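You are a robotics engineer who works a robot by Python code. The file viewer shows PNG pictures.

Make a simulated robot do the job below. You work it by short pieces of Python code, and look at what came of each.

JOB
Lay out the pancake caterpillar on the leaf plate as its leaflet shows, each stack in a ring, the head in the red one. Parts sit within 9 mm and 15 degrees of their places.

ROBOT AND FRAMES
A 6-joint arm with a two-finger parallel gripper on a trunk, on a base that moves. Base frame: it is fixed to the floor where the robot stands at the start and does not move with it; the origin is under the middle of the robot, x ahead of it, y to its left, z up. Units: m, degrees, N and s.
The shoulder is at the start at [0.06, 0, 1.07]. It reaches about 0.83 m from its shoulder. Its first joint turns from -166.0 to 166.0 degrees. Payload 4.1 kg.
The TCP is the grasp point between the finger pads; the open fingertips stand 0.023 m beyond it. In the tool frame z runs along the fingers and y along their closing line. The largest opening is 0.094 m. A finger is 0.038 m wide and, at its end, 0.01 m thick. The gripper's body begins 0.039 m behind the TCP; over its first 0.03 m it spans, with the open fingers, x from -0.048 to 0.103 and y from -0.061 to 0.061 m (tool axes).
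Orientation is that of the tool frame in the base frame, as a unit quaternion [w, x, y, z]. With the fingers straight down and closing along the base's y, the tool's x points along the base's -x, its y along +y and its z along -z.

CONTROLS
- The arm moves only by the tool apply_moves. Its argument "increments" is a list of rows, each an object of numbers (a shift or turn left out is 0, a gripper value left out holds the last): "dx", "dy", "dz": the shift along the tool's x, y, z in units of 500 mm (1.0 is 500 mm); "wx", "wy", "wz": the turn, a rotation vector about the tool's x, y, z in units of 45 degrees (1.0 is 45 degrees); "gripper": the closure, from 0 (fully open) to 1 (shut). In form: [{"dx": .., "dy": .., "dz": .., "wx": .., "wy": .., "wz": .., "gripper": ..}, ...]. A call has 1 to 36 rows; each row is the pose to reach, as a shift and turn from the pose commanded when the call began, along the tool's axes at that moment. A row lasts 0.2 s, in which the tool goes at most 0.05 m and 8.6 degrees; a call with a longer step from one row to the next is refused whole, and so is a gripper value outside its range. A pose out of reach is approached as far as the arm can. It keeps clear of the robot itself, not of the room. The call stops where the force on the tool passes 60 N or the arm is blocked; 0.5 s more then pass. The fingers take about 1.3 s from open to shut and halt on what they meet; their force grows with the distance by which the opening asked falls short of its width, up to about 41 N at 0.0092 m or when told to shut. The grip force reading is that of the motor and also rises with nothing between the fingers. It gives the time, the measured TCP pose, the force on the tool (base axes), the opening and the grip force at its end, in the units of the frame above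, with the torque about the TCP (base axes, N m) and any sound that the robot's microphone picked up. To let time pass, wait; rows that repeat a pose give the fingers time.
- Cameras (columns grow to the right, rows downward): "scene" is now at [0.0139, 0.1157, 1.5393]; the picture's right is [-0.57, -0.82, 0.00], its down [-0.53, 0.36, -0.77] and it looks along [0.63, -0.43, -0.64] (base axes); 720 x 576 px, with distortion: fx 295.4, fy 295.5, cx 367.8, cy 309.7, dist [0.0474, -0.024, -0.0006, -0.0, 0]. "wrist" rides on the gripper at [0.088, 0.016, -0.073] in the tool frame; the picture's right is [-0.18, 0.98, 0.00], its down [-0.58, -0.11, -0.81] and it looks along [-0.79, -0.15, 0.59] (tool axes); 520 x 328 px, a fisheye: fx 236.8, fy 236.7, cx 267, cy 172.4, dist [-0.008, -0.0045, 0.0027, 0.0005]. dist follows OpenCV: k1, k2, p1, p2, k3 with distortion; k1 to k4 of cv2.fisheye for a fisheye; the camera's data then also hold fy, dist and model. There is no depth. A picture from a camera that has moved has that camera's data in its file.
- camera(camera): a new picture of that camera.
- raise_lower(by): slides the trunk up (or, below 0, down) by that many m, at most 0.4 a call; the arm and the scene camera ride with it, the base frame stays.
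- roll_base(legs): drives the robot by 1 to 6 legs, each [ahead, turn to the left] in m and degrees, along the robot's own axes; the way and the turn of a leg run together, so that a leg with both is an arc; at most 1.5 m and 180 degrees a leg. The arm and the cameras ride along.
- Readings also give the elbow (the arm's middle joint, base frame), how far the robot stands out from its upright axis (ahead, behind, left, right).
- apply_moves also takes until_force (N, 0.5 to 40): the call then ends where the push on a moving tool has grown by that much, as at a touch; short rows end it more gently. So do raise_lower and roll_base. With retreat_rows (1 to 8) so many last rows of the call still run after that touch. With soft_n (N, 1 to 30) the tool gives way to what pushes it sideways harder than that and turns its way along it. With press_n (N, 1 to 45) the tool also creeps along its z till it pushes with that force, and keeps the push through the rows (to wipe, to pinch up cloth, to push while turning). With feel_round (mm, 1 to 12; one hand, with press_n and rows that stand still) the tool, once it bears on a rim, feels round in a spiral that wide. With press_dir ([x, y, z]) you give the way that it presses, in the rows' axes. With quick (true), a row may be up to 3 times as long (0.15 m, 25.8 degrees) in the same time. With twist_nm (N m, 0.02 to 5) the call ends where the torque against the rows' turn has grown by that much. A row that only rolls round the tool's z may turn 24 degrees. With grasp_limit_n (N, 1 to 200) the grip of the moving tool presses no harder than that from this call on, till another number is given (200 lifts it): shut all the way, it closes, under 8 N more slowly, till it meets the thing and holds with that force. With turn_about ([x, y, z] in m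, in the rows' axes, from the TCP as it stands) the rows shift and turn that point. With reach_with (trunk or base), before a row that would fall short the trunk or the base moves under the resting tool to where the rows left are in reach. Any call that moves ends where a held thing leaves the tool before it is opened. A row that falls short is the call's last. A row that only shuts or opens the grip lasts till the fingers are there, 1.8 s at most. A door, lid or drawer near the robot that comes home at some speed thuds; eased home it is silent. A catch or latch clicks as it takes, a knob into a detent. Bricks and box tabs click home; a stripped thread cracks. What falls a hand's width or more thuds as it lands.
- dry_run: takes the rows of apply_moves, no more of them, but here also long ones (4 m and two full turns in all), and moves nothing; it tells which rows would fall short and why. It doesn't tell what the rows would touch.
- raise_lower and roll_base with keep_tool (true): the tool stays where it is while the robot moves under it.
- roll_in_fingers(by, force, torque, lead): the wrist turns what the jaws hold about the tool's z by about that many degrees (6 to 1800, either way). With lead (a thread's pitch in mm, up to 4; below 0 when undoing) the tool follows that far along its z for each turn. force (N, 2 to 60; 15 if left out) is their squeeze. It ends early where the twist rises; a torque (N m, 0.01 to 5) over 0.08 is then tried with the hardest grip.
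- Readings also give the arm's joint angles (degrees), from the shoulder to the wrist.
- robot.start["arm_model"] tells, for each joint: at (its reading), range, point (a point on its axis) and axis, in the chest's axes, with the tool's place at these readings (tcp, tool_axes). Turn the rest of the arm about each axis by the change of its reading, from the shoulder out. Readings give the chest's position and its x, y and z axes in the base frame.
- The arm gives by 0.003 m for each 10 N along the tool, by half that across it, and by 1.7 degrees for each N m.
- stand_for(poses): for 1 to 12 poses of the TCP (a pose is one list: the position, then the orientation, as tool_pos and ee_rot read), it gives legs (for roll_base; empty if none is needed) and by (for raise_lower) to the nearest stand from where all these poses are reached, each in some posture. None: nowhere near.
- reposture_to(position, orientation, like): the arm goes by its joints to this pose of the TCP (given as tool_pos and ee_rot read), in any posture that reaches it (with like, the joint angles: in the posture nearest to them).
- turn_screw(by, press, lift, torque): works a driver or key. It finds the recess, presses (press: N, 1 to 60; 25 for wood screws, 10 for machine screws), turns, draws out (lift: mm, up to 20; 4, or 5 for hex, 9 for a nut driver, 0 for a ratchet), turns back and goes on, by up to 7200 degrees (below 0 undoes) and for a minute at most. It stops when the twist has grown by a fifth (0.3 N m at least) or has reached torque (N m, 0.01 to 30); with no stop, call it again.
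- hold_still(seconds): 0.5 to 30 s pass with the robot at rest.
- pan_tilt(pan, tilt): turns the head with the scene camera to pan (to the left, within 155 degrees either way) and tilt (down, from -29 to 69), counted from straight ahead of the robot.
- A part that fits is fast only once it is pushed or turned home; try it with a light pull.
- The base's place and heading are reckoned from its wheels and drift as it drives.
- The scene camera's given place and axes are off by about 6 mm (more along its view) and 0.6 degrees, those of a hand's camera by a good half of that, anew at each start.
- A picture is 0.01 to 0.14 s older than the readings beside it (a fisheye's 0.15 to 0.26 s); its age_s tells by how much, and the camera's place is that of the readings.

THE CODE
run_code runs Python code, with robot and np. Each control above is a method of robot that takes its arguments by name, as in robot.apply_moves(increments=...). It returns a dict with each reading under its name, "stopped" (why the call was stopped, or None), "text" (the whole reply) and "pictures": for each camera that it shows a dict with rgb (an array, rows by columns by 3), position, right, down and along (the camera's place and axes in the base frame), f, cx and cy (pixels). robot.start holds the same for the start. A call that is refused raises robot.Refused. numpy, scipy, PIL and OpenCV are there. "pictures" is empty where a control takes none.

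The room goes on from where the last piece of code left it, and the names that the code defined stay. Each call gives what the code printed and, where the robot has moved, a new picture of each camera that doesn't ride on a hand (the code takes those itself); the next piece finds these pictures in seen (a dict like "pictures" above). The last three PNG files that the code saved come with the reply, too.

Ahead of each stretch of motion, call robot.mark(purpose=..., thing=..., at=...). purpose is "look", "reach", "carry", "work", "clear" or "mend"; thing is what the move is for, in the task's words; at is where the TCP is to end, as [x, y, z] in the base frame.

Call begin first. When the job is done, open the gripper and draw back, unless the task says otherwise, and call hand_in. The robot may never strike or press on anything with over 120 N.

Request:
begin()

```text
The code runs in /workdir/runs/start0.
time: 0.0
tool_pos: [0.1295, -0.4097, 1.0573]
ee_rot: [0.0, 0.0, 1.0, 0.0]
wrist_force: [0.9, 0.3, 0.1]
moment: [0.01, -0.01, 0.02]
finger_gap: 0.094
grasp_force: 0.1
joint angles: [80.4, 12.7, 0.0, 106.4, 0.0, 60.9, -80.4]
elbow: [0.0787, -0.1023, 1.3673]
trunk travel left (down, up): [-0.5, 0.09]
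robot x, y, heading: [-0.0026, -0.0039, -0.1]
stands out: [0.255, 0.255, 0.268, 0.471]
chest position: [-0.0004, -0.0001, 1.0692]
chest axes: [[1.0, 0.0, 0.0], [0.0, 1.0, 0.0], [0.0, 0.0, 1.0]]
head pan, tilt: [-34.4, 39.8]
at 0 s; pictures: scene
```

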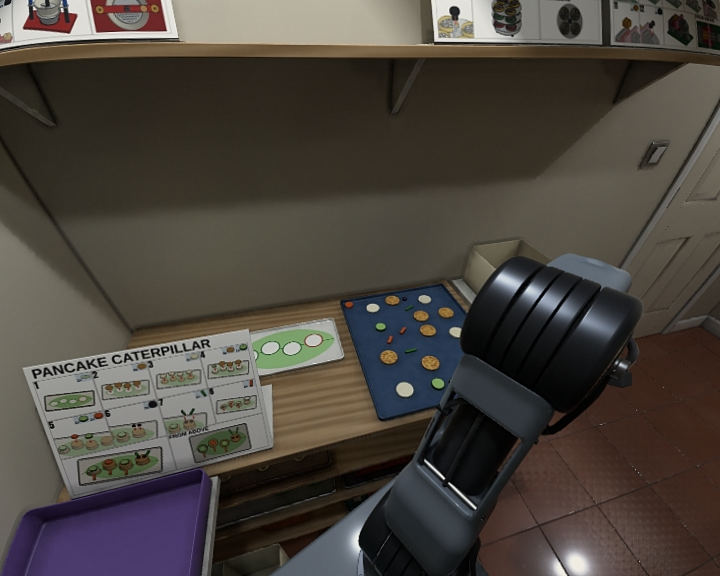

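```python
import json
from PIL import Image
s=robot.start
for k,v in s.items():
    if k!='pictures': print(k,':',v)
for k,p in s['pictures'].items():
    print(k,{a:(b if a!='rgb' else b.shape) for a,b in p.items()})
im=Image.fromarray(s['pictures']['scene']['rgb'])
im.crop((10,310,290,510)).resize((1400,1000),Image.LANCZOS).save('a.png')
im.crop((240,260,500,440)).resize((1300,900),Image.LANCZOS).save('b.png')
```

```text
stopped : None
text : time: 0.0
tool_pos: [0.1295, -0.4097, 1.0573]
ee_rot: [0.0, 0.0, 1.0, 0.0]
wrist_force: [0.9, 0.3, 0.1]
moment: [0.01, -0.01, 0.02]
finger_gap: 0.094
grasp_force: 0.1
joint angles: [80.4, 12.7, 0.0, 106.4, 0.0, 60.9, -80.4]
elbow: [0.0787, -0.1023, 1.3673]
trunk travel left (down, up): [-0.5, 0.09]
robot x, y, heading: [-0.0026, -0.0039, -0.1]
stands out: [0.255, 0.255, 0.268, 0.471]
chest position: [-0.0004, -0.0001, 1.0692]
chest axes: [[1.0, 0.0, 0.0], [0.0, 1.0, 0.0], [0.0, 0.0, 1.0]]
head pan, tilt: [-34.4, 39.8]
time : 0.0
tool_pos : [0.1295, -0.4097, 1.0573]
ee_rot : [0.0, 0.0, 1.0, 0.0]
wrist_force : [0.9, 0.3, 0.1]
moment : [0.01, -0.01, 0.02]
finger_gap : 0.094
grasp_force : 0.1
joint angles : [80.4, 12.7, 0.0, 106.4, 0.0, 60.9, -80.4]
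elbow : [0.0787, -0.1023, 1.3673]
trunk travel left (down, up) : [-0.5, 0.09]
robot x, y, heading : [-0.0026, -0.0039, -0.1]
stands out : [0.255, 0.255, 0.268, 0.471]
chest position : [-0.0004, -0.0001, 1.0692]
chest axes : [[1.0, 0.0, 0.0], [0.0, 1.0, 0.0], [0.0, 0.0, 1.0]]
head pan, tilt : [-34.4, 39.8]
arm_model : {'at': [80.37, 12.66, 0.0, 106.39, -0.01, 60.95, -80.36], 'range': [[-164.0, 164.0], [-84.0, 118.0], [0.0, 0.0], [2.0, 147.0], [-164.0, 164.0], [-115.0, 115.0], [-172.0, 172.0]], 'point': [[0.06, 0.0, -0.1608], [0.06, 0.0, 0.0001], [0.0635, -0.0202, 0.0914], [0.0774, -0.1022, 0.2967], [0.0961, -0.2125, 0.2761], [0.1296, -0.4099, 0.1648], [0.1296, -0.4099, 0.0948]], 'axis': [[0.0, 0.0, -1.0], [0.9859, 0.1674, 0.0], [0.0, 0.0, 0.0], [0.9859, 0.1674, 0.0], [0.1463, -0.8619, -0.4855], [0.9859, 0.1674, -0.0001], [-0.0001, -0.0001, -1.0]], 'slides': [False, False, False, False, False, False, False], 'tcp': [0.1296, -0.4099, -0.0122], 'tool_axes': [[-1.0, 0.0, 0.0001], [0.0, 1.0, -0.0001], [-0.0001, -0.0001, -1.0]]}
scene {'position': array([0.0139, 0.1157, 1.5393]), 'right': array([-0.5654, -0.8248,  0.    ]), 'down': array([-0.5277,  0.3617, -0.7686]), 'along': array([ 0.634 , -0.4345, -0.6398]), 'f': 295.4, 'cx': 367.8, 'cy': 309.7, 'fy': 295.5, 'dist': array([ 0.0474, -0.024 , -0.0006, -0.    ,  0.    ]), 'model': 'radial', 'age_s': 0.043, 'rgb': (576, 720, 3)}
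wrist {'position': array([ 0.043 , -0.3931,  1.1296]), 'right': array([ 1.836e-01,  9.830e-01, -1.000e-04]), 'down': array([ 0.5814, -0.1086,  0.8064]), 'along': array([ 0.7926, -0.1481, -0.5914]), 'f': 236.8, 'cx': 267.0, 'cy': 172.4, 'fy': 236.7, 'dist': array([-0.008 , -0.0045,  0.0027,  0.0005]), 'model': 'fisheye', 'age_s': 0.198, 'rgb': (328, 520, 3)}
at 0 s; pictures: a.png, b.png
```

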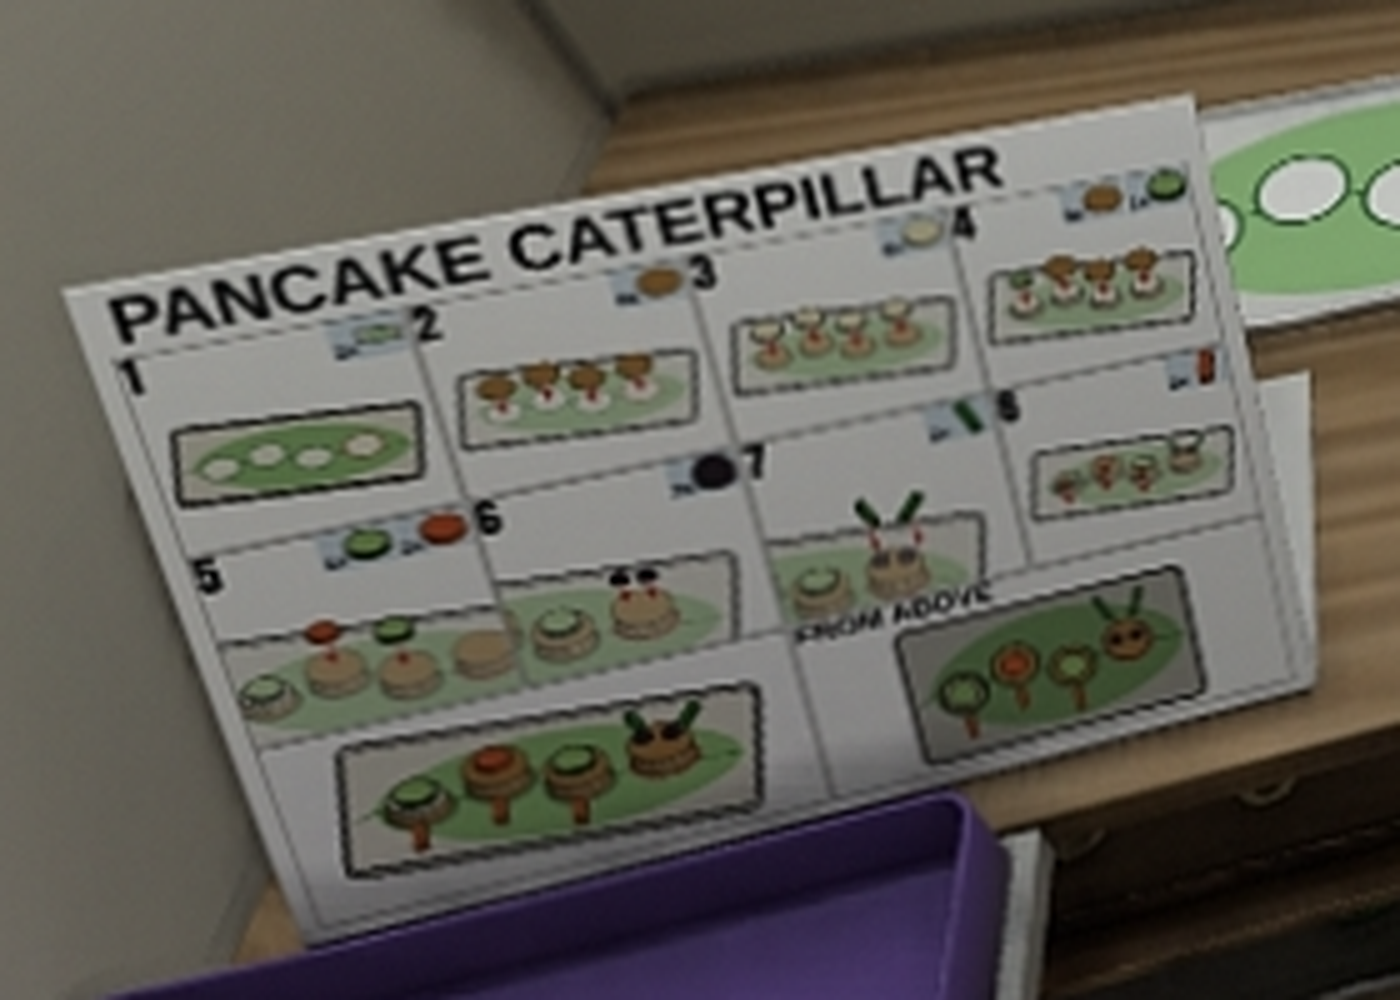

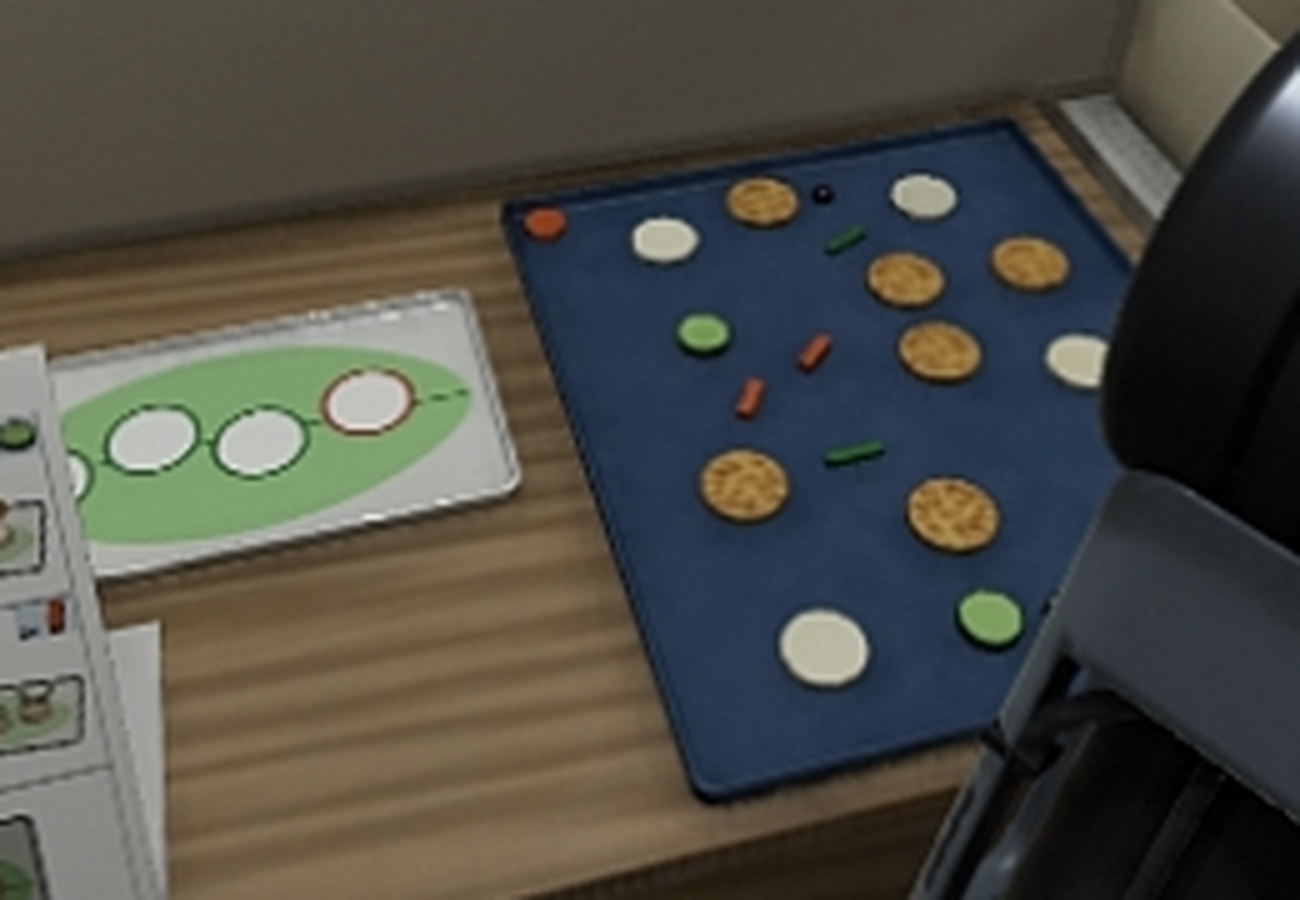

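```python
import cv2
from scipy.spatial.transform import Rotation as Rot
def Rq(q): return Rot.from_quat([q[1],q[2],q[3],q[0]]).as_matrix()
def Kof(p): return np.array([[p['f'],0,p['cx']],[0,p.get('fy',p['f']),p['cy']],[0,0,1.]])
def Rc(p): return np.array([p['right'],p['down'],p['along']],float).T
def ray(p,uv):
    uv=np.array(uv,float).reshape(-1,1,2)
    if p['model']=='fisheye': n=cv2.fisheye.undistortPoints(uv,Kof(p),np.array(p['dist'],float))
    else: n=cv2.undistortPointsIter(uv,Kof(p),np.array(p['dist'],float),None,None,(3,50,1e-9))
    n=n.reshape(-1,2); d=np.c_[n,np.ones(len(n))]@Rc(p).T
    return d/np.linalg.norm(d,axis=1,keepdims=True)
def onz(p,uv,z):
    d=ray(p,uv); o=np.array(p['position'],float)
    return o+d*((z-o[2])/d[:,2])[:,None]
def proj(p,X):
    X=np.array(X,float).reshape(-1,3); c=(X-np.array(p['position']))@Rc(p)
    if p['model']=='fisheye':
        r=np.hypot(c[:,0],c[:,1]); th=np.arctan2(r,c[:,2]); k=p['dist']
        td=th*(1+k[0]*th**2+k[1]*th**4+k[2]*th**6+k[3]*th**8); sc=td/np.maximum(r,1e-12)
        return np.c_[p['f']*c[:,0]*sc+p['cx'],p['fy']*c[:,1]*sc+p['cy']]
    return cv2.projectPoints(c,np.zeros(3),np.zeros(3),Kof(p),np.array(p['dist'],float))[0].reshape(-1,2)
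def tri(obs):
    A=np.zeros((3,3));b=np.zeros(3)
    for p,uv in obs:
        d=ray(p,uv)[0];M=np.eye(3)-np.outer(d,d);A+=M;b+=M@np.array(p['position'])
    X=np.linalg.solve(A,b)
    return X,[np.round(proj(p,X)[0]-uv,1) for p,uv in obs]
def show(p,name,box=None,sc=3):
    im=Image.fromarray(p['rgb'] if isinstance(p,dict) else p)
    if box: im=im.crop(box)
    im.resize((int(im.width*sc),int(im.height*sc)),Image.LANCZOS).save(name)
S0=s['pictures']['scene'];W0=s['pictures']['wrist']
show(W0,'w.png',sc=2.5)
np.set_printoptions(precision=4,suppress=True)
for z in (0.7,0.75,0.8,0.85):
    print(z,onz(S0,[(133,330),(445,282),(341,302),(380,420),(313,340),(62,490),(271,447)],z))
```

```text
0.7 [[ 1.2742  0.3981  0.7   ]
 [ 0.8059 -0.8935  0.7   ]
 [ 0.9605 -0.3842  0.7   ]
 [ 0.3903 -0.1874  0.7   ]
 [ 0.8137 -0.1702  0.7   ]
 [ 0.6941  0.5889  0.7   ]
 [ 0.4997  0.1146  0.7   ]]
0.75 [[ 1.1991  0.3813  0.75  ]
 [ 0.7587 -0.8334  0.75  ]
 [ 0.9041 -0.3544  0.75  ]
 [ 0.3679 -0.1693  0.75  ]
 [ 0.7661 -0.1532  0.75  ]
 [ 0.6535  0.5607  0.75  ]
 [ 0.4708  0.1147  0.75  ]]
0.8 [[ 1.1241  0.3644  0.8   ]
 [ 0.7115 -0.7733  0.8   ]
 [ 0.8477 -0.3246  0.8   ]
 [ 0.3454 -0.1513  0.8   ]
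 [ 0.7184 -0.1362  0.8   ]
 [ 0.613   0.5325  0.8   ]
 [ 0.4418  0.1147  0.8   ]]
0.85 [[ 1.049   0.3476  0.85  ]
 [ 0.6644 -0.7132  0.85  ]
 [ 0.7913 -0.2948  0.85  ]
 [ 0.323  -0.1332  0.85  ]
 [ 0.6708 -0.1191  0.85  ]
 [ 0.5725  0.5043  0.85  ]
 [ 0.4129  0.1148  0.85  ]]
at 0 s; pictures: w.png
```

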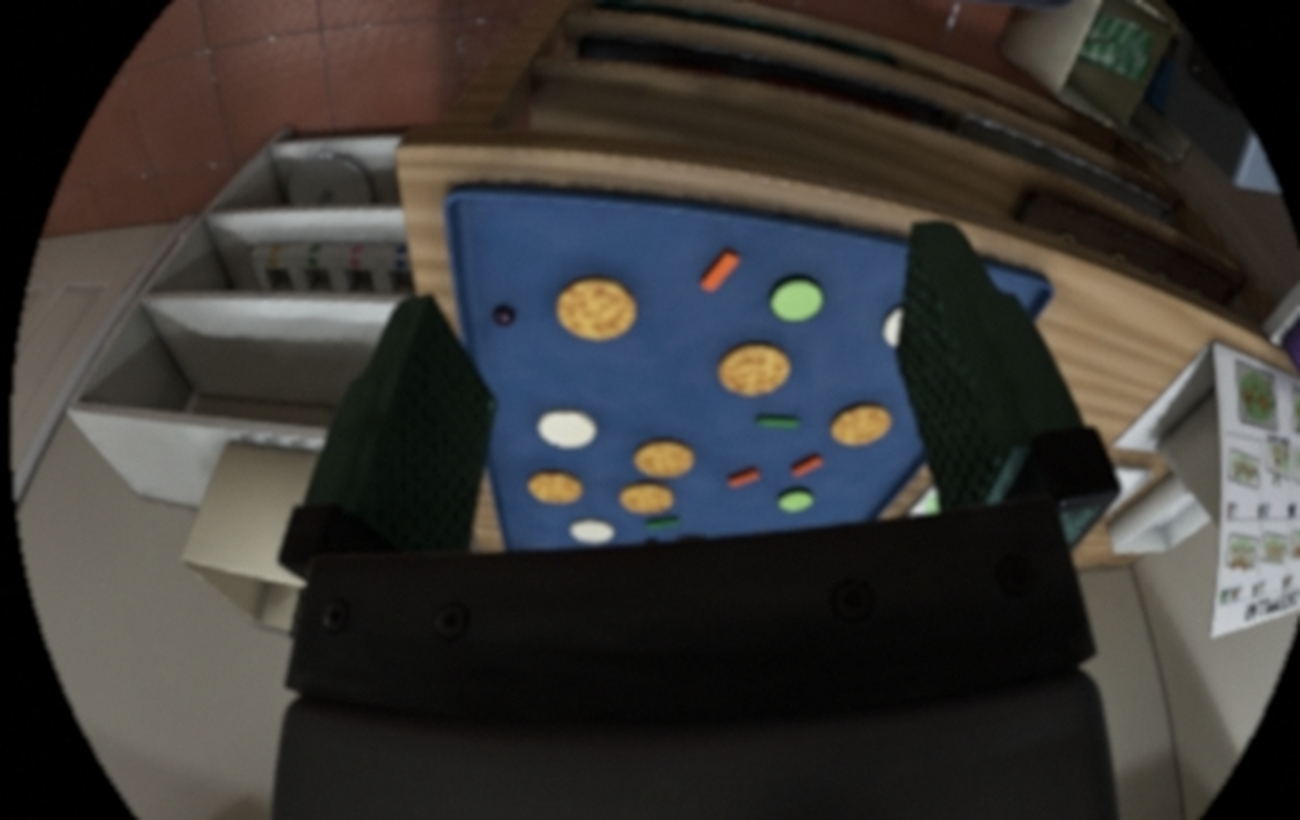

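```python
def sb(u,v): return np.array([240+u/5-.5,260+v/5-.5])
def wb(u,v): return np.array([u/2.5-.5,v/2.5-.5])
for a,b in [((744,483),(861,425)),((952,512),(754,369)),((990,617),(796,299)),((939,349),(664,459)),((703,332),(795,500)),((1030,262),(555,487)),((905,278),(647,497)),((923,195),(591,531)),((854,453),(777,421)),((750,397),(807,465)),((814,352),(744,477))]:
    print(tri([(S0,sb(*a)),(W0,wb(*b))]))
```

```text
(array([ 0.4994, -0.2967,  0.8108]), [array([-0.1,  1.6]), array([-0.8,  2. ])])
(array([ 0.4076, -0.3922,  0.8084]), [array([-0.1,  1.6]), array([-0.9,  2.2])])
(array([ 0.3362, -0.3553,  0.8088]), [array([0.2, 1.7]), array([-0.8,  2.5])])
(array([ 0.5243, -0.4899,  0.8073]), [array([-0.3,  1.2]), array([-0.8,  1.6])])
(array([ 0.6323, -0.3609,  0.8085]), [array([-0.3,  1.2]), array([-0.7,  1.4])])
(array([ 0.5599, -0.6178,  0.8042]), [array([-0.4,  0.8]), array([-0.7,  1. ])])
(array([ 0.597 , -0.5233,  0.8061]), [array([-0.4,  1.1]), array([-0.8,  1.4])])
(array([ 0.6701, -0.61  ,  0.803 ]), [array([-0.3,  0.6]), array([-0.5,  0.7])])
(array([ 0.483 , -0.3759,  0.8065]), [array([-0.1,  1.2]), array([-0.7,  1.6])])
(array([ 0.5602, -0.3482,  0.8095]), [array([-0.2,  1.4]), array([-0.8,  1.7])])
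(array([ 0.5714, -0.4141,  0.8083]), [array([-0.3,  1.2]), array([-0.7,  1.5])])
at 0 s; pictures: none, as the robot has not moved
```

```python
def topview(p,z,xr,yr,res=0.001,grid=0.1):
    # up = +x, right = -y
    xs=np.arange(xr[1],xr[0],-res); ys=np.arange(yr[1],yr[0],-res)
    Y,X=np.meshgrid(ys,xs); P=np.c_[X.ravel(),Y.ravel(),np.full(X.size,z)]
    uv=proj(p,P).astype(np.float32).reshape(X.shape+(2,))
    im=cv2.remap(p['rgb'],uv[...,0],uv[...,1],cv2.INTER_CUBIC)
    if grid:
        for x in np.arange(np.ceil(xr[0]/grid)*grid,xr[1],grid):
            r=int(round((xr[1]-x)/res)); im[min(r,im.shape[0]-1),::4]=(255,255,0); cv2.putText(im,'%.2f'%x,(2,r-2),0,0.45,(255,255,0),1)
        for y in np.arange(np.ceil(yr[0]/grid)*grid,yr[1],grid):
            c=int(round((yr[1]-y)/res)); im[::4,min(c,im.shape[1]-1)]=(255,255,0); cv2.putText(im,'%.2f'%y,(c+2,14),0,0.45,(255,255,0),1)
    return im
Image.fromarray(topview(S0,0.8,(0.0,1.2),(-0.9,0.7),0.0012)).save('a.png')
Image.fromarray(topview(W0,0.8,(0.0,1.2),(-0.9,0.7),0.0012)).save('b.png')
```

```text
at 0 s; pictures: a.png, b.png
```

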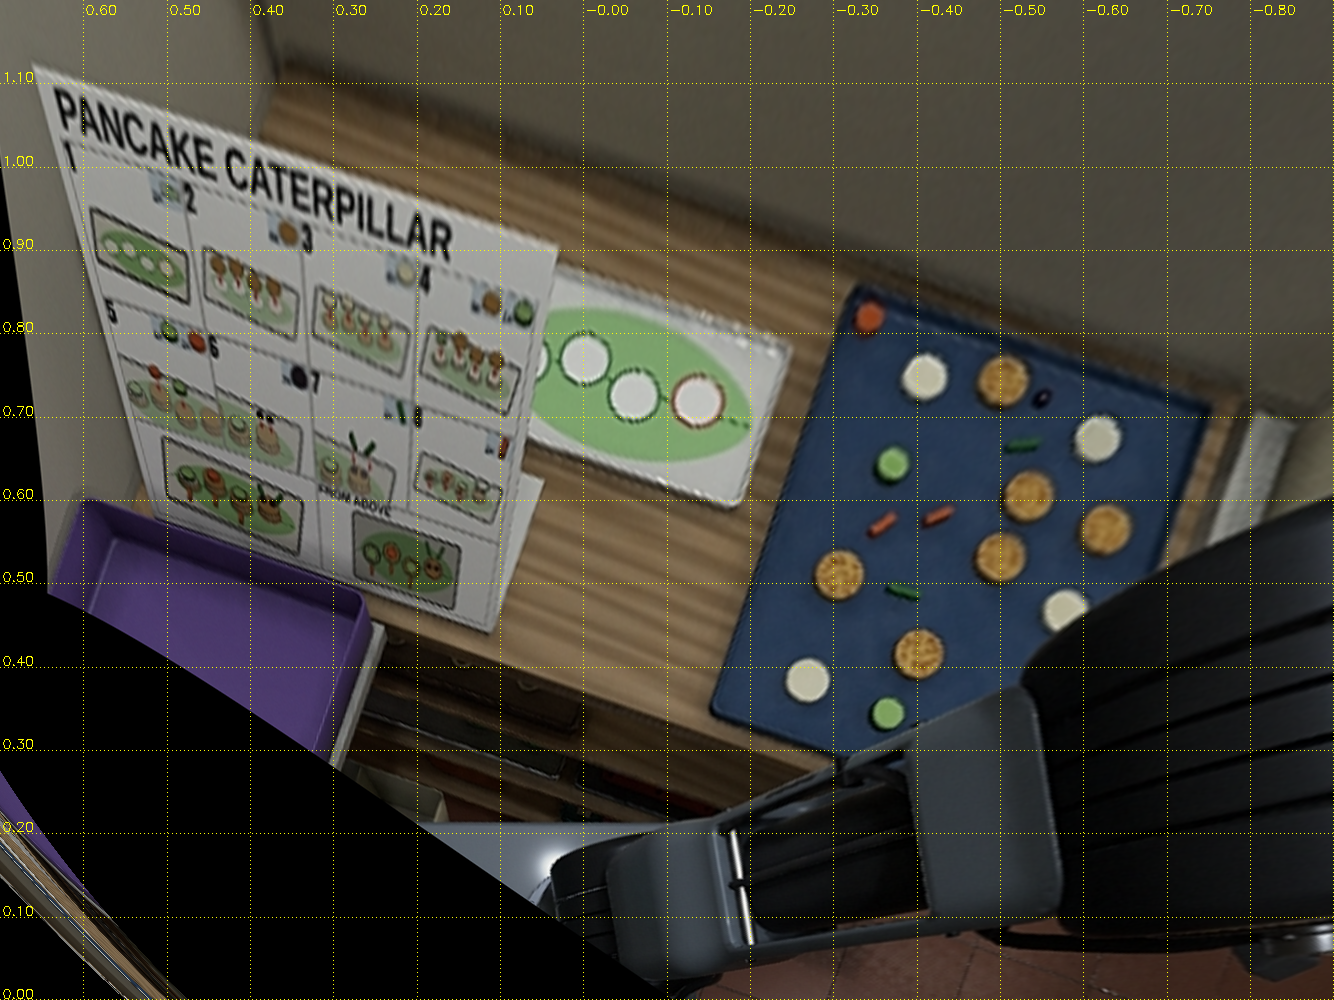

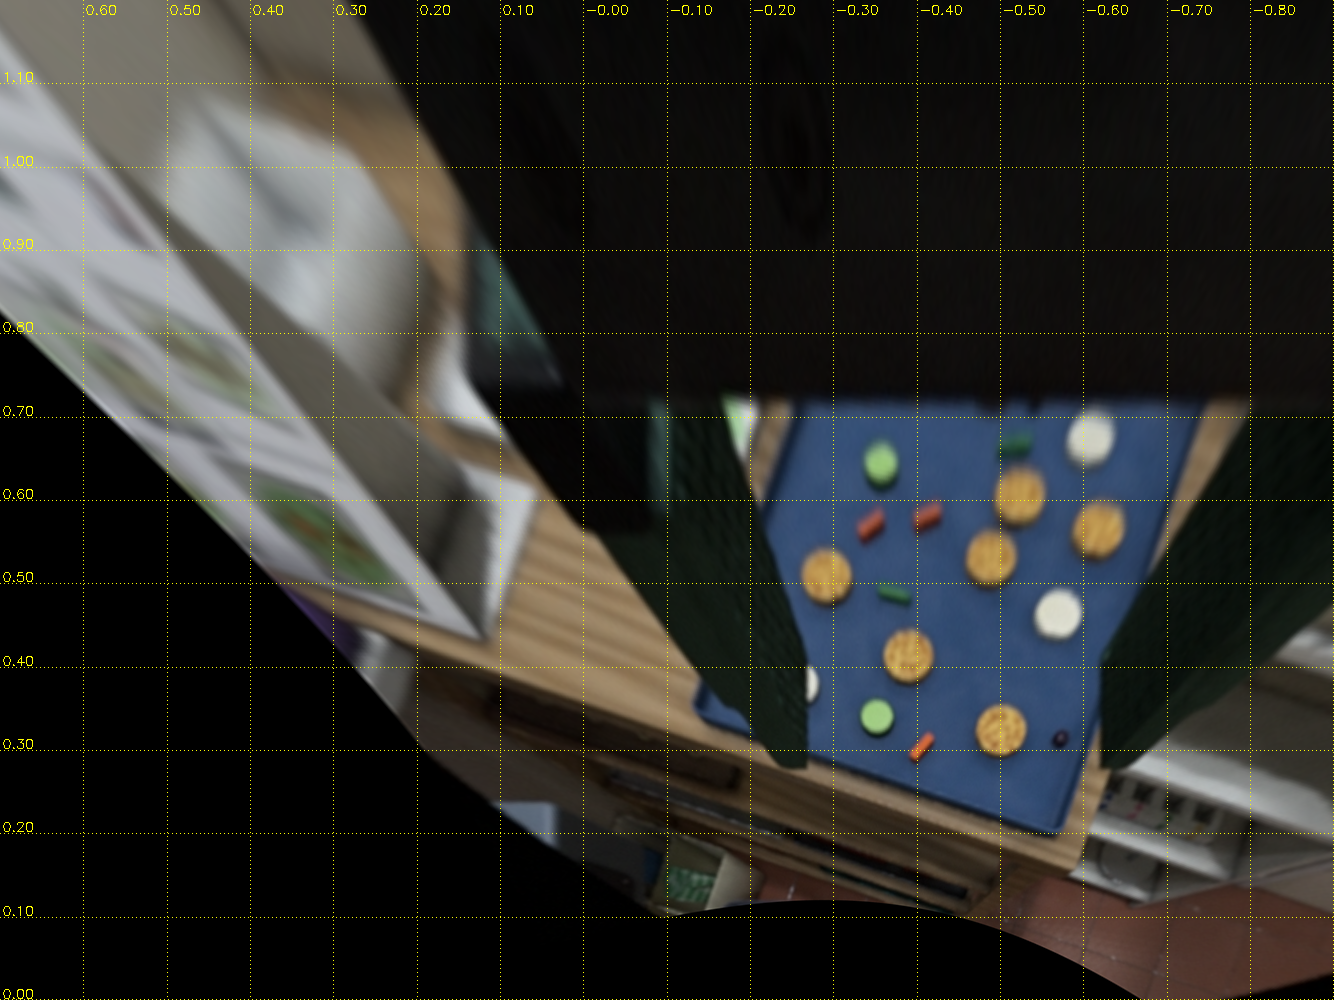

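```python
def sa(u,v): return np.array([10+u/5-.5,310+v/5-.5])
for a,b in [((1193,95),(1213,637)),((1315,685),(1215,343)),((1310,372),(1115,445))]:
    print(tri([(S0,sa(*a)),(W0,wb(*b))]))
show(S0,'a.png',(180,400,480,576),4.5)
show(W0,'b.png',(140,0,520,170),3.6)
print(robot.stand_for(poses=[[0.82,-0.34,0.825,0,0,1,0]]))
print(robot.stand_for(poses=[[0.77,0.07,0.825,0,0,1,0]]))
print(robot.stand_for(poses=[[0.77,0.07,0.825,0,0,1,0],[0.82,-0.34,0.825,0,0,1,0],[0.67,-0.61,0.825,0,0,1,0]]))
```

```text
(array([0.5696, 0.0642, 1.0724]), [array([-0.3,  2. ]), array([-0.8,  1.6])])
(array([0.4297, 0.113 , 0.8094]), [array([0.2, 2.4]), array([-0.6,  1.8])])
(array([0.6098, 0.0507, 0.8072]), [array([-0.1,  2.2]), array([-0.7,  1.9])])
{'stopped': None, 'text': 'legs: None\nby: None', 'legs': None, 'by': None, 'pictures': {}}
{'stopped': None, 'text': 'legs: None\nby: None', 'legs': None, 'by': None, 'pictures': {}}
{'stopped': None, 'text': 'legs: None\nby: None', 'legs': None, 'by': None, 'pictures': {}}
at 0 s; pictures: scene, a.png, b.png
```

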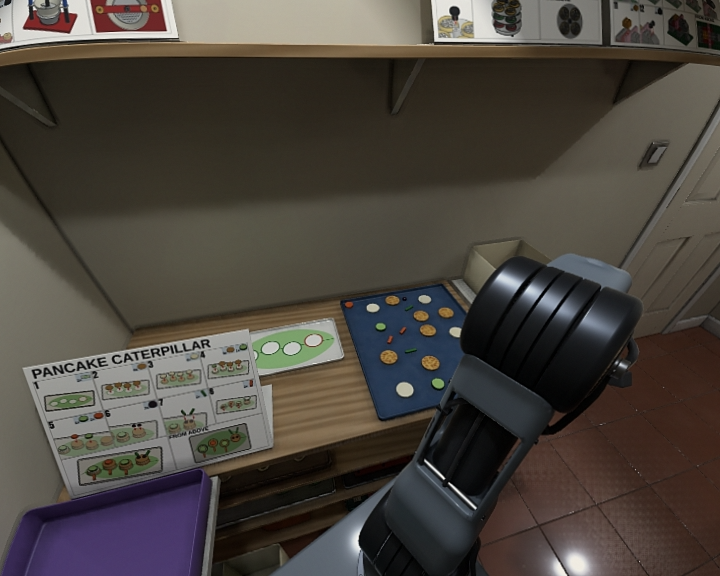

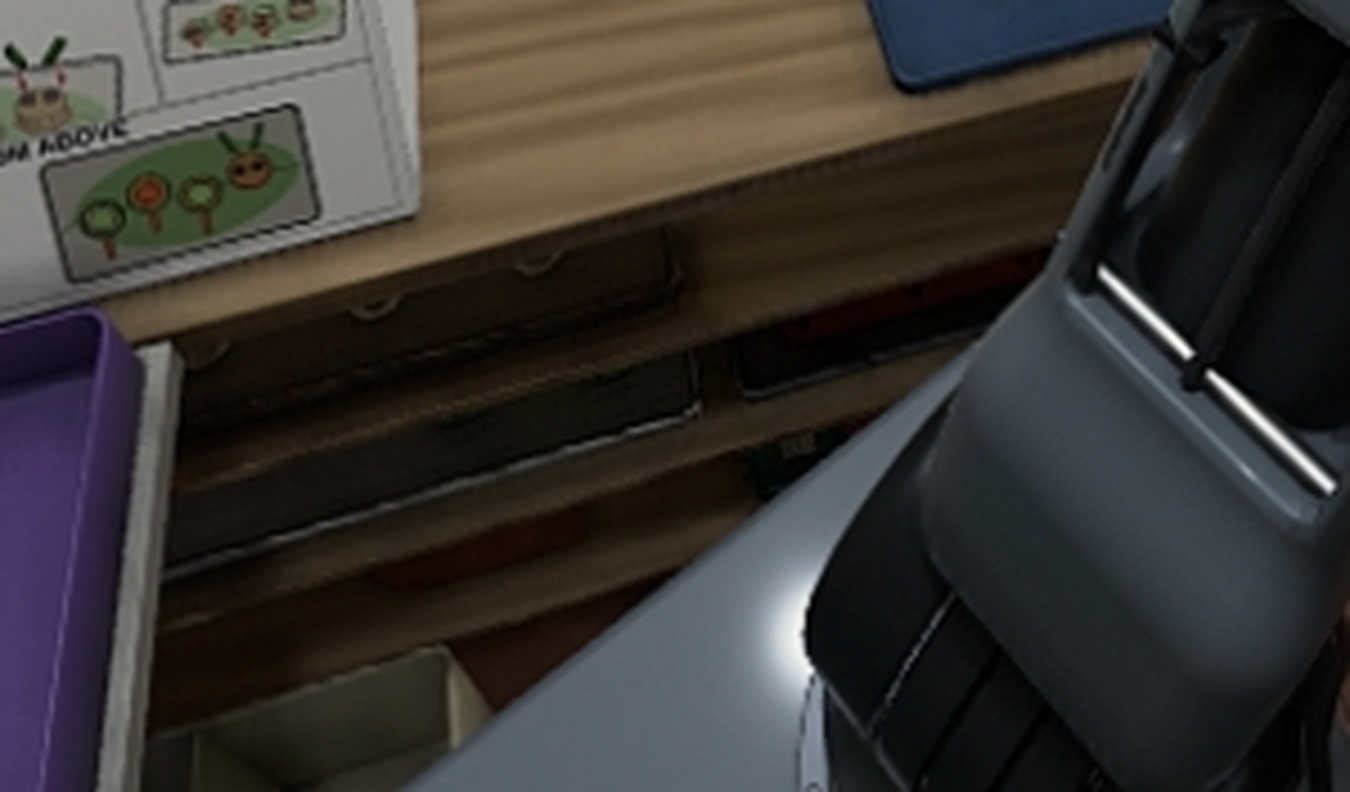

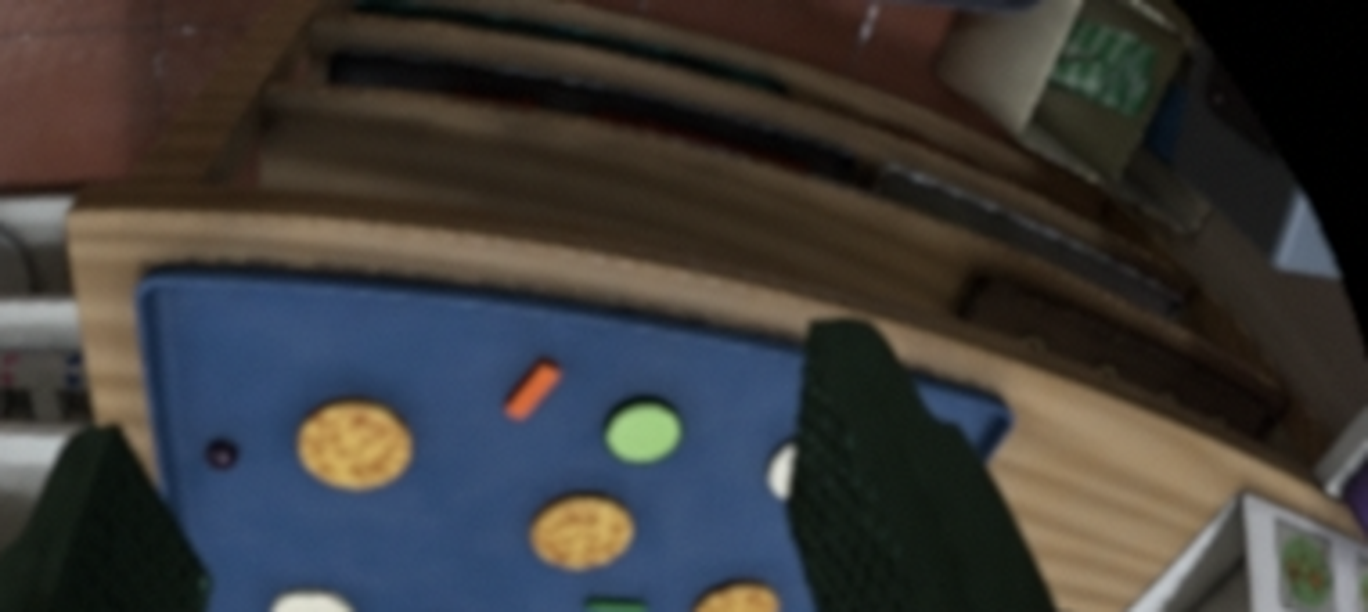

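```python
def toolR(yaw,tilt=0.):
    # yaw: heading of tool -x (deg); tilt>0: fingers point along heading
    R0=np.diag([-1.,1,-1])
    return Rot.from_euler('z',yaw,degrees=True).as_matrix()@Rot.from_euler('y',-tilt,degrees=True).as_matrix()@R0
def quat(R):
    q=Rot.from_matrix(R).as_quat(); return [float(q[3]),float(q[0]),float(q[1]),float(q[2])]
print(toolR(0,30))
for P in [(0.5,-0.3),(0.6,-0.1),(0.66,-0.1),(0.72,-0.14),(0.725,-0.06),(0.77,0),(0.77,0.07),(0.745,-0.41),(0.82,-0.34),(0.67,-0.61)]:
    for t in (0,15,30,45):
        yaw=np.degrees(np.arctan2(P[1],P[0]-0.06))
        r=robot.stand_for(poses=[[P[0],P[1],0.825]+quat(toolR(yaw,t))])
        print(P,t,r['legs'],r['by'])
```

```text
[[-0.866  0.     0.5  ]
 [ 0.     1.     0.   ]
 [-0.5    0.    -0.866]]
(0.5, -0.3) 0 [[0.0, -90.0], [0.075, 0.0], [0.0, 90.0]] 0.0
(0.5, -0.3) 15 [] 0.0
(0.5, -0.3) 30 [] 0.0
(0.5, -0.3) 45 [] 0.0
(0.6, -0.1) 0 [[0.075, 0.0], [0.0, -15.0]] 0.0
(0.6, -0.1) 15 [] 0.0
(0.6, -0.1) 30 [] 0.0
(0.6, -0.1) 45 [] 0.0
(0.66, -0.1) 0 [[0.075, 0.0], [0.0, -15.0]] 0.0
(0.66, -0.1) 15 [[0.075, 0.0], [0.0, -15.0]] 0.0
(0.66, -0.1) 30 [] 0.0
(0.66, -0.1) 45 [] 0.0
(0.72, -0.14) 0 [[0.075, 0.0], [0.0, -15.0]] 0.0
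(0.72, -0.14) 15 [[0.075, 0.0], [0.0, -15.0]] 0.0
(0.72, -0.14) 30 [[0.075, 0.0], [0.0, -15.0]] 0.0
(0.72, -0.14) 45 [[0.075, 0.0], [0.0, -15.0]] 0.0
(0.725, -0.06) 0 [[0.075, 0.0], [0.0, -15.0]] 0.0
(0.725, -0.06) 15 [[0.075, 0.0], [0.0, -15.0]] 0.0
(0.725, -0.06) 30 [[0.075, 0.0], [0.0, -15.0]] 0.0
(0.725, -0.06) 45 [[0.075, 0.0], [0.0, -15.0]] 0.0
(0.77, 0) 0 None None
(0.77, 0) 15 [[0.075, 0.0], [0.0, -15.0]] 0.0
(0.77, 0) 30 [[0.075, 0.0], [0.0, -15.0]] -0.1
(0.77, 0) 45 [[0.075, 0.0], [0.0, -15.0]] 0.0
(0.77, 0.07) 0 None None
(0.77, 0.07) 15 [[0.075, 0.0], [0.0, -15.0]] 0.0
(0.77, 0.07) 30 [[0.075, 0.0], [0.0, -15.0]] -0.1
(0.77, 0.07) 45 [[0.075, 0.0], [0.0, -15.0]] -0.1
(0.745, -0.41) 0 None None
(0.745, -0.41) 15 None None
(0.745, -0.41) 30 None None
(0.745, -0.41) 45 [[0.075, 0.0], [0.0, -15.0]] -0.1
(0.82, -0.34) 0 None None
(0.82, -0.34) 15 None None
(0.82, -0.34) 30 None None
(0.82, -0.34) 45 None None
(0.67, -0.61) 0 None None
(0.67, -0.61) 15 None None
(0.67, -0.61) 30 None None
(0.67, -0.61) 45 [[0.0, -90.0], [0.225, 0.0], [0.0, 75.0]] -0.1
at 0 s; pictures: scene
```

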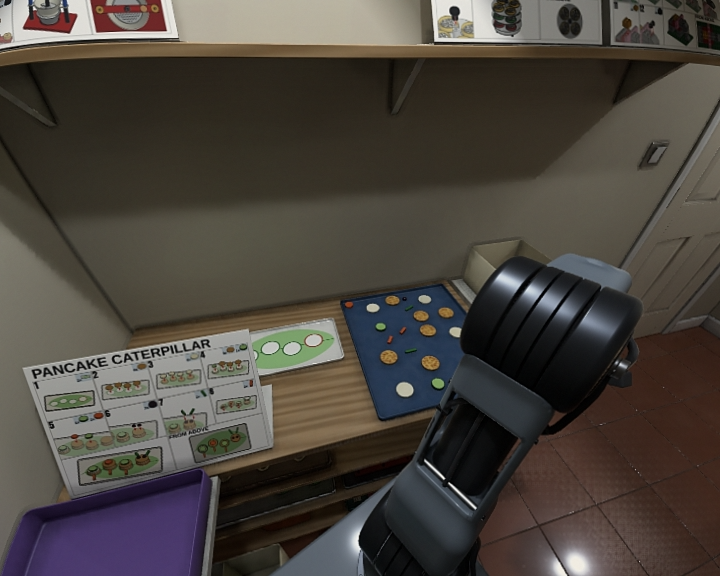

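```python
def s2(u,v): return np.array([180+u/4.5-.5,400+v/4.5-.5])
def w2(u,v): return np.array([140+u/3.6-.5,v/3.6-.5])
E=onz(S0,[s2(160,337),s2(450,255),s2(700,183),s2(1130,78)],0.80); print(E)
E2=onz(W0,[w2(80,210),w2(400,218),w2(700,275),w2(1000,350),w2(1300,470)],0.80); print(E2)
for e in (E,E2):
    k=np.polyfit(e[:,1],e[:,0],1); print(np.degrees(np.arctan(k[0])),k[1]*np.cos(np.arctan(k[0])))
B=onz(S0,[(135,329),(250,314),(340,299.5),(440,281)],0.80);k=np.polyfit(B[:,1],B[:,0],1); print(B,np.degrees(np.arctan(k[0])),k[1]*np.cos(np.arctan(k[0])))
a=np.radians(-19.5); n=np.array([np.cos(a),np.sin(a),0]); 
def nz(p,uv):
    d=ray(p,uv)[0];o=p['position'];return np.array([o@n,o[2]]),np.array([d@n,d[2]])
for A_,B_ in [((700,183),(700,275)),((700,335),(600,122)),((700,445),(620,80)),((600,588),(640,35))]:
    o1,d1=nz(S0,s2(*A_));o2,d2=nz(W0,w2(*B_));l=np.linalg.solve(np.c_[d1,-d2],o2-o1);print(o1+l[0]*d1)
def rows_to(p0,R0,poses):
    out=[]
    for ps in poses:
        P,R=ps[0],ps[1]
        d=R0.T@(np.array(P)-p0)/0.5; w=Rot.from_matrix(R0.T@R).as_rotvec(degrees=True)/45
        r=dict(dx=d[0],dy=d[1],dz=d[2],wx=w[0],wy=w[1],wz=w[2])
        if len(ps)>2 and ps[2] is not None: r['gripper']=ps[2]
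        out.append({k:float(v) for k,v in r.items()})
    return out
p0=np.array(s['tool_pos']);R0=Rq(s['ee_rot'])
for rr in (0.6,0.62,0.635,0.65):
    P=np.array([0.06+rr*np.cos(-0.5),rr*np.sin(-0.5),0.893])
    r=robot.dry_run(increments=rows_to(p0,R0,[(P,toolR(-28))])); print(rr,r['text'])
```

```text
[[ 0.4545  0.2428  0.8   ]
 [ 0.4085  0.1057  0.8   ]
 [ 0.3659 -0.0246  0.8   ]
 [ 0.2757 -0.2702  0.8   ]]
[[ 0.157  -0.5817  0.8   ]
 [ 0.1996 -0.4474  0.8   ]
 [ 0.2475 -0.3223  0.8   ]
 [ 0.3006 -0.1548  0.8   ]
 [ 0.4103  0.1806  0.8   ]]
19.20852990605067 0.3508123503797637
18.422061506440375 0.3332980237782617
[[ 1.1261  0.3583  0.8   ]
 [ 0.9795 -0.0008  0.8   ]
 [ 0.8642 -0.3296  0.8   ]
 [ 0.7295 -0.7609  0.8   ]] 19.44459363344315 0.9330885920090995
[  7.7171 -13.5759]
[0.3006 0.7361]
[0.3874 0.3234]
[0.3989 0.0224]
0.6 every row is in reach
0.62 every row is in reach
0.635 every row is in reach
0.65 every row is in reach
at 0 s; pictures: scene
```

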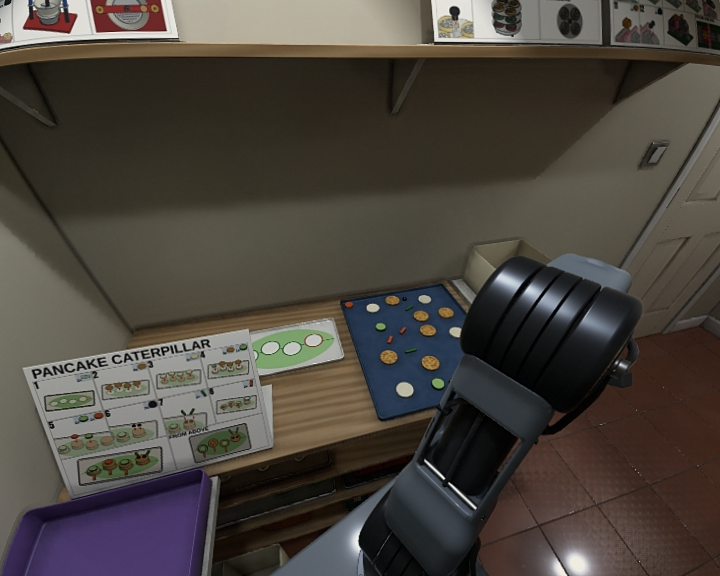

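```python
def totool(pic,r):
    R=Rq(r['ee_rot']);p=np.array(r['tool_pos']);q=dict(pic)
    q['position']=R.T@(pic['position']-p)
    for k in('right','down','along'): q[k]=R.T@pic[k]
    return q
WT=totool(W0,s); print({k:WT[k] for k in('position','right','down','along')})
def ony(p,uv,y):
    d=ray(p,uv); o=np.array(p['position'],float)
    return o+d*((y-o[1])/d[:,1])[:,None]
print(ony(WT,[wb(432,298),wb(495,400),wb(470,550)],-0.047))
print(ony(WT,[wb(912,226),wb(898,350),wb(940,505)],0.047))
im=np.clip((W0['rgb']/255.)**0.5*255,0,255).astype(np.uint8)
show(im,'a.png',(90,70,470,260),3.6)
AM=s['arm_model']
def fk(q,full=False):
    T=np.eye(4);pts=[]
    for i in range(7):
        ax=np.array(AM['axis'][i]);pt=np.array(AM['point'][i])
        pts.append((T@np.r_[pt,1])[:3])
        if np.linalg.norm(ax)<.5: continue
        R=Rot.from_rotvec(ax/np.linalg.norm(ax)*np.radians(q[i]-AM['at'][i])).as_matrix()
        M=np.eye(4);M[:3,:3]=R;M[:3,3]=pt-R@pt;T=T@M
    P=(T@np.r_[AM['tcp'],1])[:3];R=T[:3,:3]@np.array(AM['tool_axes']).T
    return (P,R,np.array(pts)) if full else (P,R)
from scipy.optimize import least_squares
lo=np.array([r[0] for r in AM['range']]);hi=np.array([r[1] for r in AM['range']])
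idx=[0,1,3,4,5,6]
def ik(P,R,q0):
    def f(x):
        q=np.zeros(7);q[idx]=x;p,r=fk(q)
        return np.r_[(p-P)*1000,Rot.from_matrix(R.T@r).as_rotvec()*200]
    l=lo[idx].copy();h=hi[idx].copy();l[2]=12.8;l[5]=-400;h[5]=400
    r=least_squares(f,np.clip(np.array(q0,float)[idx],l+.01,h-.01),bounds=(l,h))
    q=np.zeros(7);q[idx]=r.x;return q,np.linalg.norm(r.fun)
print(fk(AM['at']))
for h in (-30,0,15,30,60):
    print(h,ik(np.array([0.74,0,-0.15]),toolR(h,30)@np.diag([-1,-1,1]),[0,60,0,50,0,40,150]))
```

```text
{'position': array([ 0.0865,  0.0166, -0.0723]), 'right': array([-0.1836,  0.983 ,  0.0001]), 'down': array([-0.5814, -0.1086, -0.8064]), 'along': array([-0.7926, -0.1481,  0.5914])}
[[ 0.02   -0.047   0.0196]
 [-0.0154 -0.047   0.0198]
 [-0.0176 -0.047  -0.0206]]
[[ 0.0289  0.047   0.0077]
 [-0.0008  0.047   0.007 ]
 [-0.0031  0.047  -0.0272]]
(array([ 0.1296, -0.4099, -0.0122]), array([[-1.    ,  0.    , -0.0001],
       [ 0.    ,  1.    , -0.0001],
       [ 0.0001, -0.0001, -1.    ]]))
-30 (array([ -4.1915,  60.0875,   0.    ,  56.9983, -25.7439,  40.3166,
       230.6621]), np.float64(3.4421931515961127e-13))
0 (array([  0.0065,  56.9888,   0.    ,  62.9144,   0.0014,  30.1014,
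       179.9966]), np.float64(2.3856547878615826e-13))
15 (array([  2.2152,  57.7493,   0.    ,  61.464 ,  15.7987,  32.9133,
       151.6211]), np.float64(7.503524386551152e-12))
30 (array([  4.2047,  60.0845,   0.    ,  57.0042,  25.7441,  40.3162,
       129.3328]), np.float64(6.443072741947088e-11))
60 (array([  6.8848,  71.3671,   0.    ,  35.3663,  30.7491,  64.0689,
       101.6608]), np.float64(6.308860214951892e-13))
at 0 s; pictures: a.png
```

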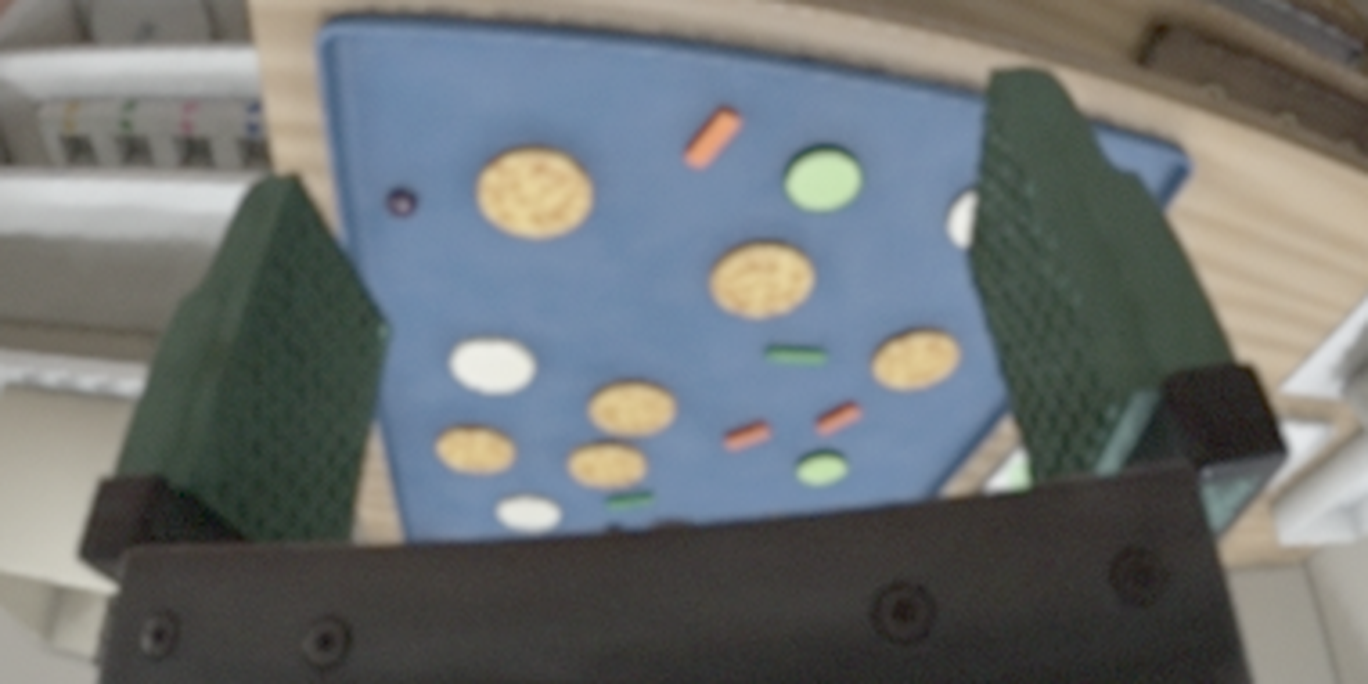

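```python
robot.mark(purpose="look",thing="free room beside the table",at=[0.1295,-0.4097,1.0573])
r=robot.pan_tilt(pan=-115,tilt=45)
print(r['text'])
```

```text
time: 1.9
tool_pos: [0.1295, -0.4097, 1.0573]
ee_rot: [0.0, 0.0, 1.0, 0.0]
wrist_force: [0.6, -0.5, 0.2]
moment: [0.03, 0.0, 0.0]
finger_gap: 0.094
grasp_force: 0.1
joint angles: [80.4, 12.7, 0.0, 106.4, 0.0, 60.9, -80.4]
elbow: [0.0787, -0.1023, 1.3673]
trunk travel left (down, up): [-0.5, 0.09]
robot x, y, heading: [-0.0026, -0.0039, -0.1]
stands out: [0.255, 0.255, 0.268, 0.471]
chest position: [-0.0004, -0.0001, 1.0692]
chest axes: [[1.0, 0.0, 0.0], [0.0, 1.0, 0.0], [0.0, 0.0, 1.0]]
head pan, tilt: [-115.0, 45.0]
at 2 s; pictures: scene
```

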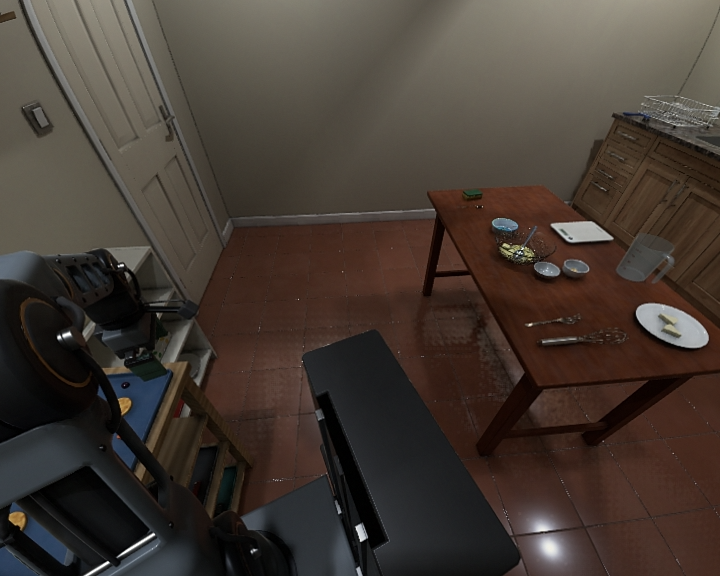

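```python
S1=seen['scene']
def gam(p,g=0.55): return np.clip((p['rgb']/255.)**g*255,0,255).astype(np.uint8)
show(gam(S1),'a.png',(0,230,230,410),6)
show(gam(S1),'b.png',(100,340,400,576),4)
print(onz(S1,[(188,363),(140,462)],0.8), onz(S1,[(188,363),(140,462)],0.8)@n)
print(proj(S1,[p0+R0@np.array(v) for v in [(0,0,0),(0.019,0.047,0.023),(-0.019,0.047,0.023),(0.088,0.016,-0.073),(0.103,0,-0.039),(-0.048,0.061,-0.039)]]))
```

```text
[[ 0.1649 -0.5958  0.8   ]
 [ 0.2717 -0.3483  0.8   ]] [0.3544 0.3724]
[[154.9213 352.1291]
 [171.4398 373.8046]
 [148.757  381.2667]
 [189.1046 317.9406]
 [204.5998 322.0958]
 [109.303  374.5501]]
at 2 s; pictures: a.png, b.png
```

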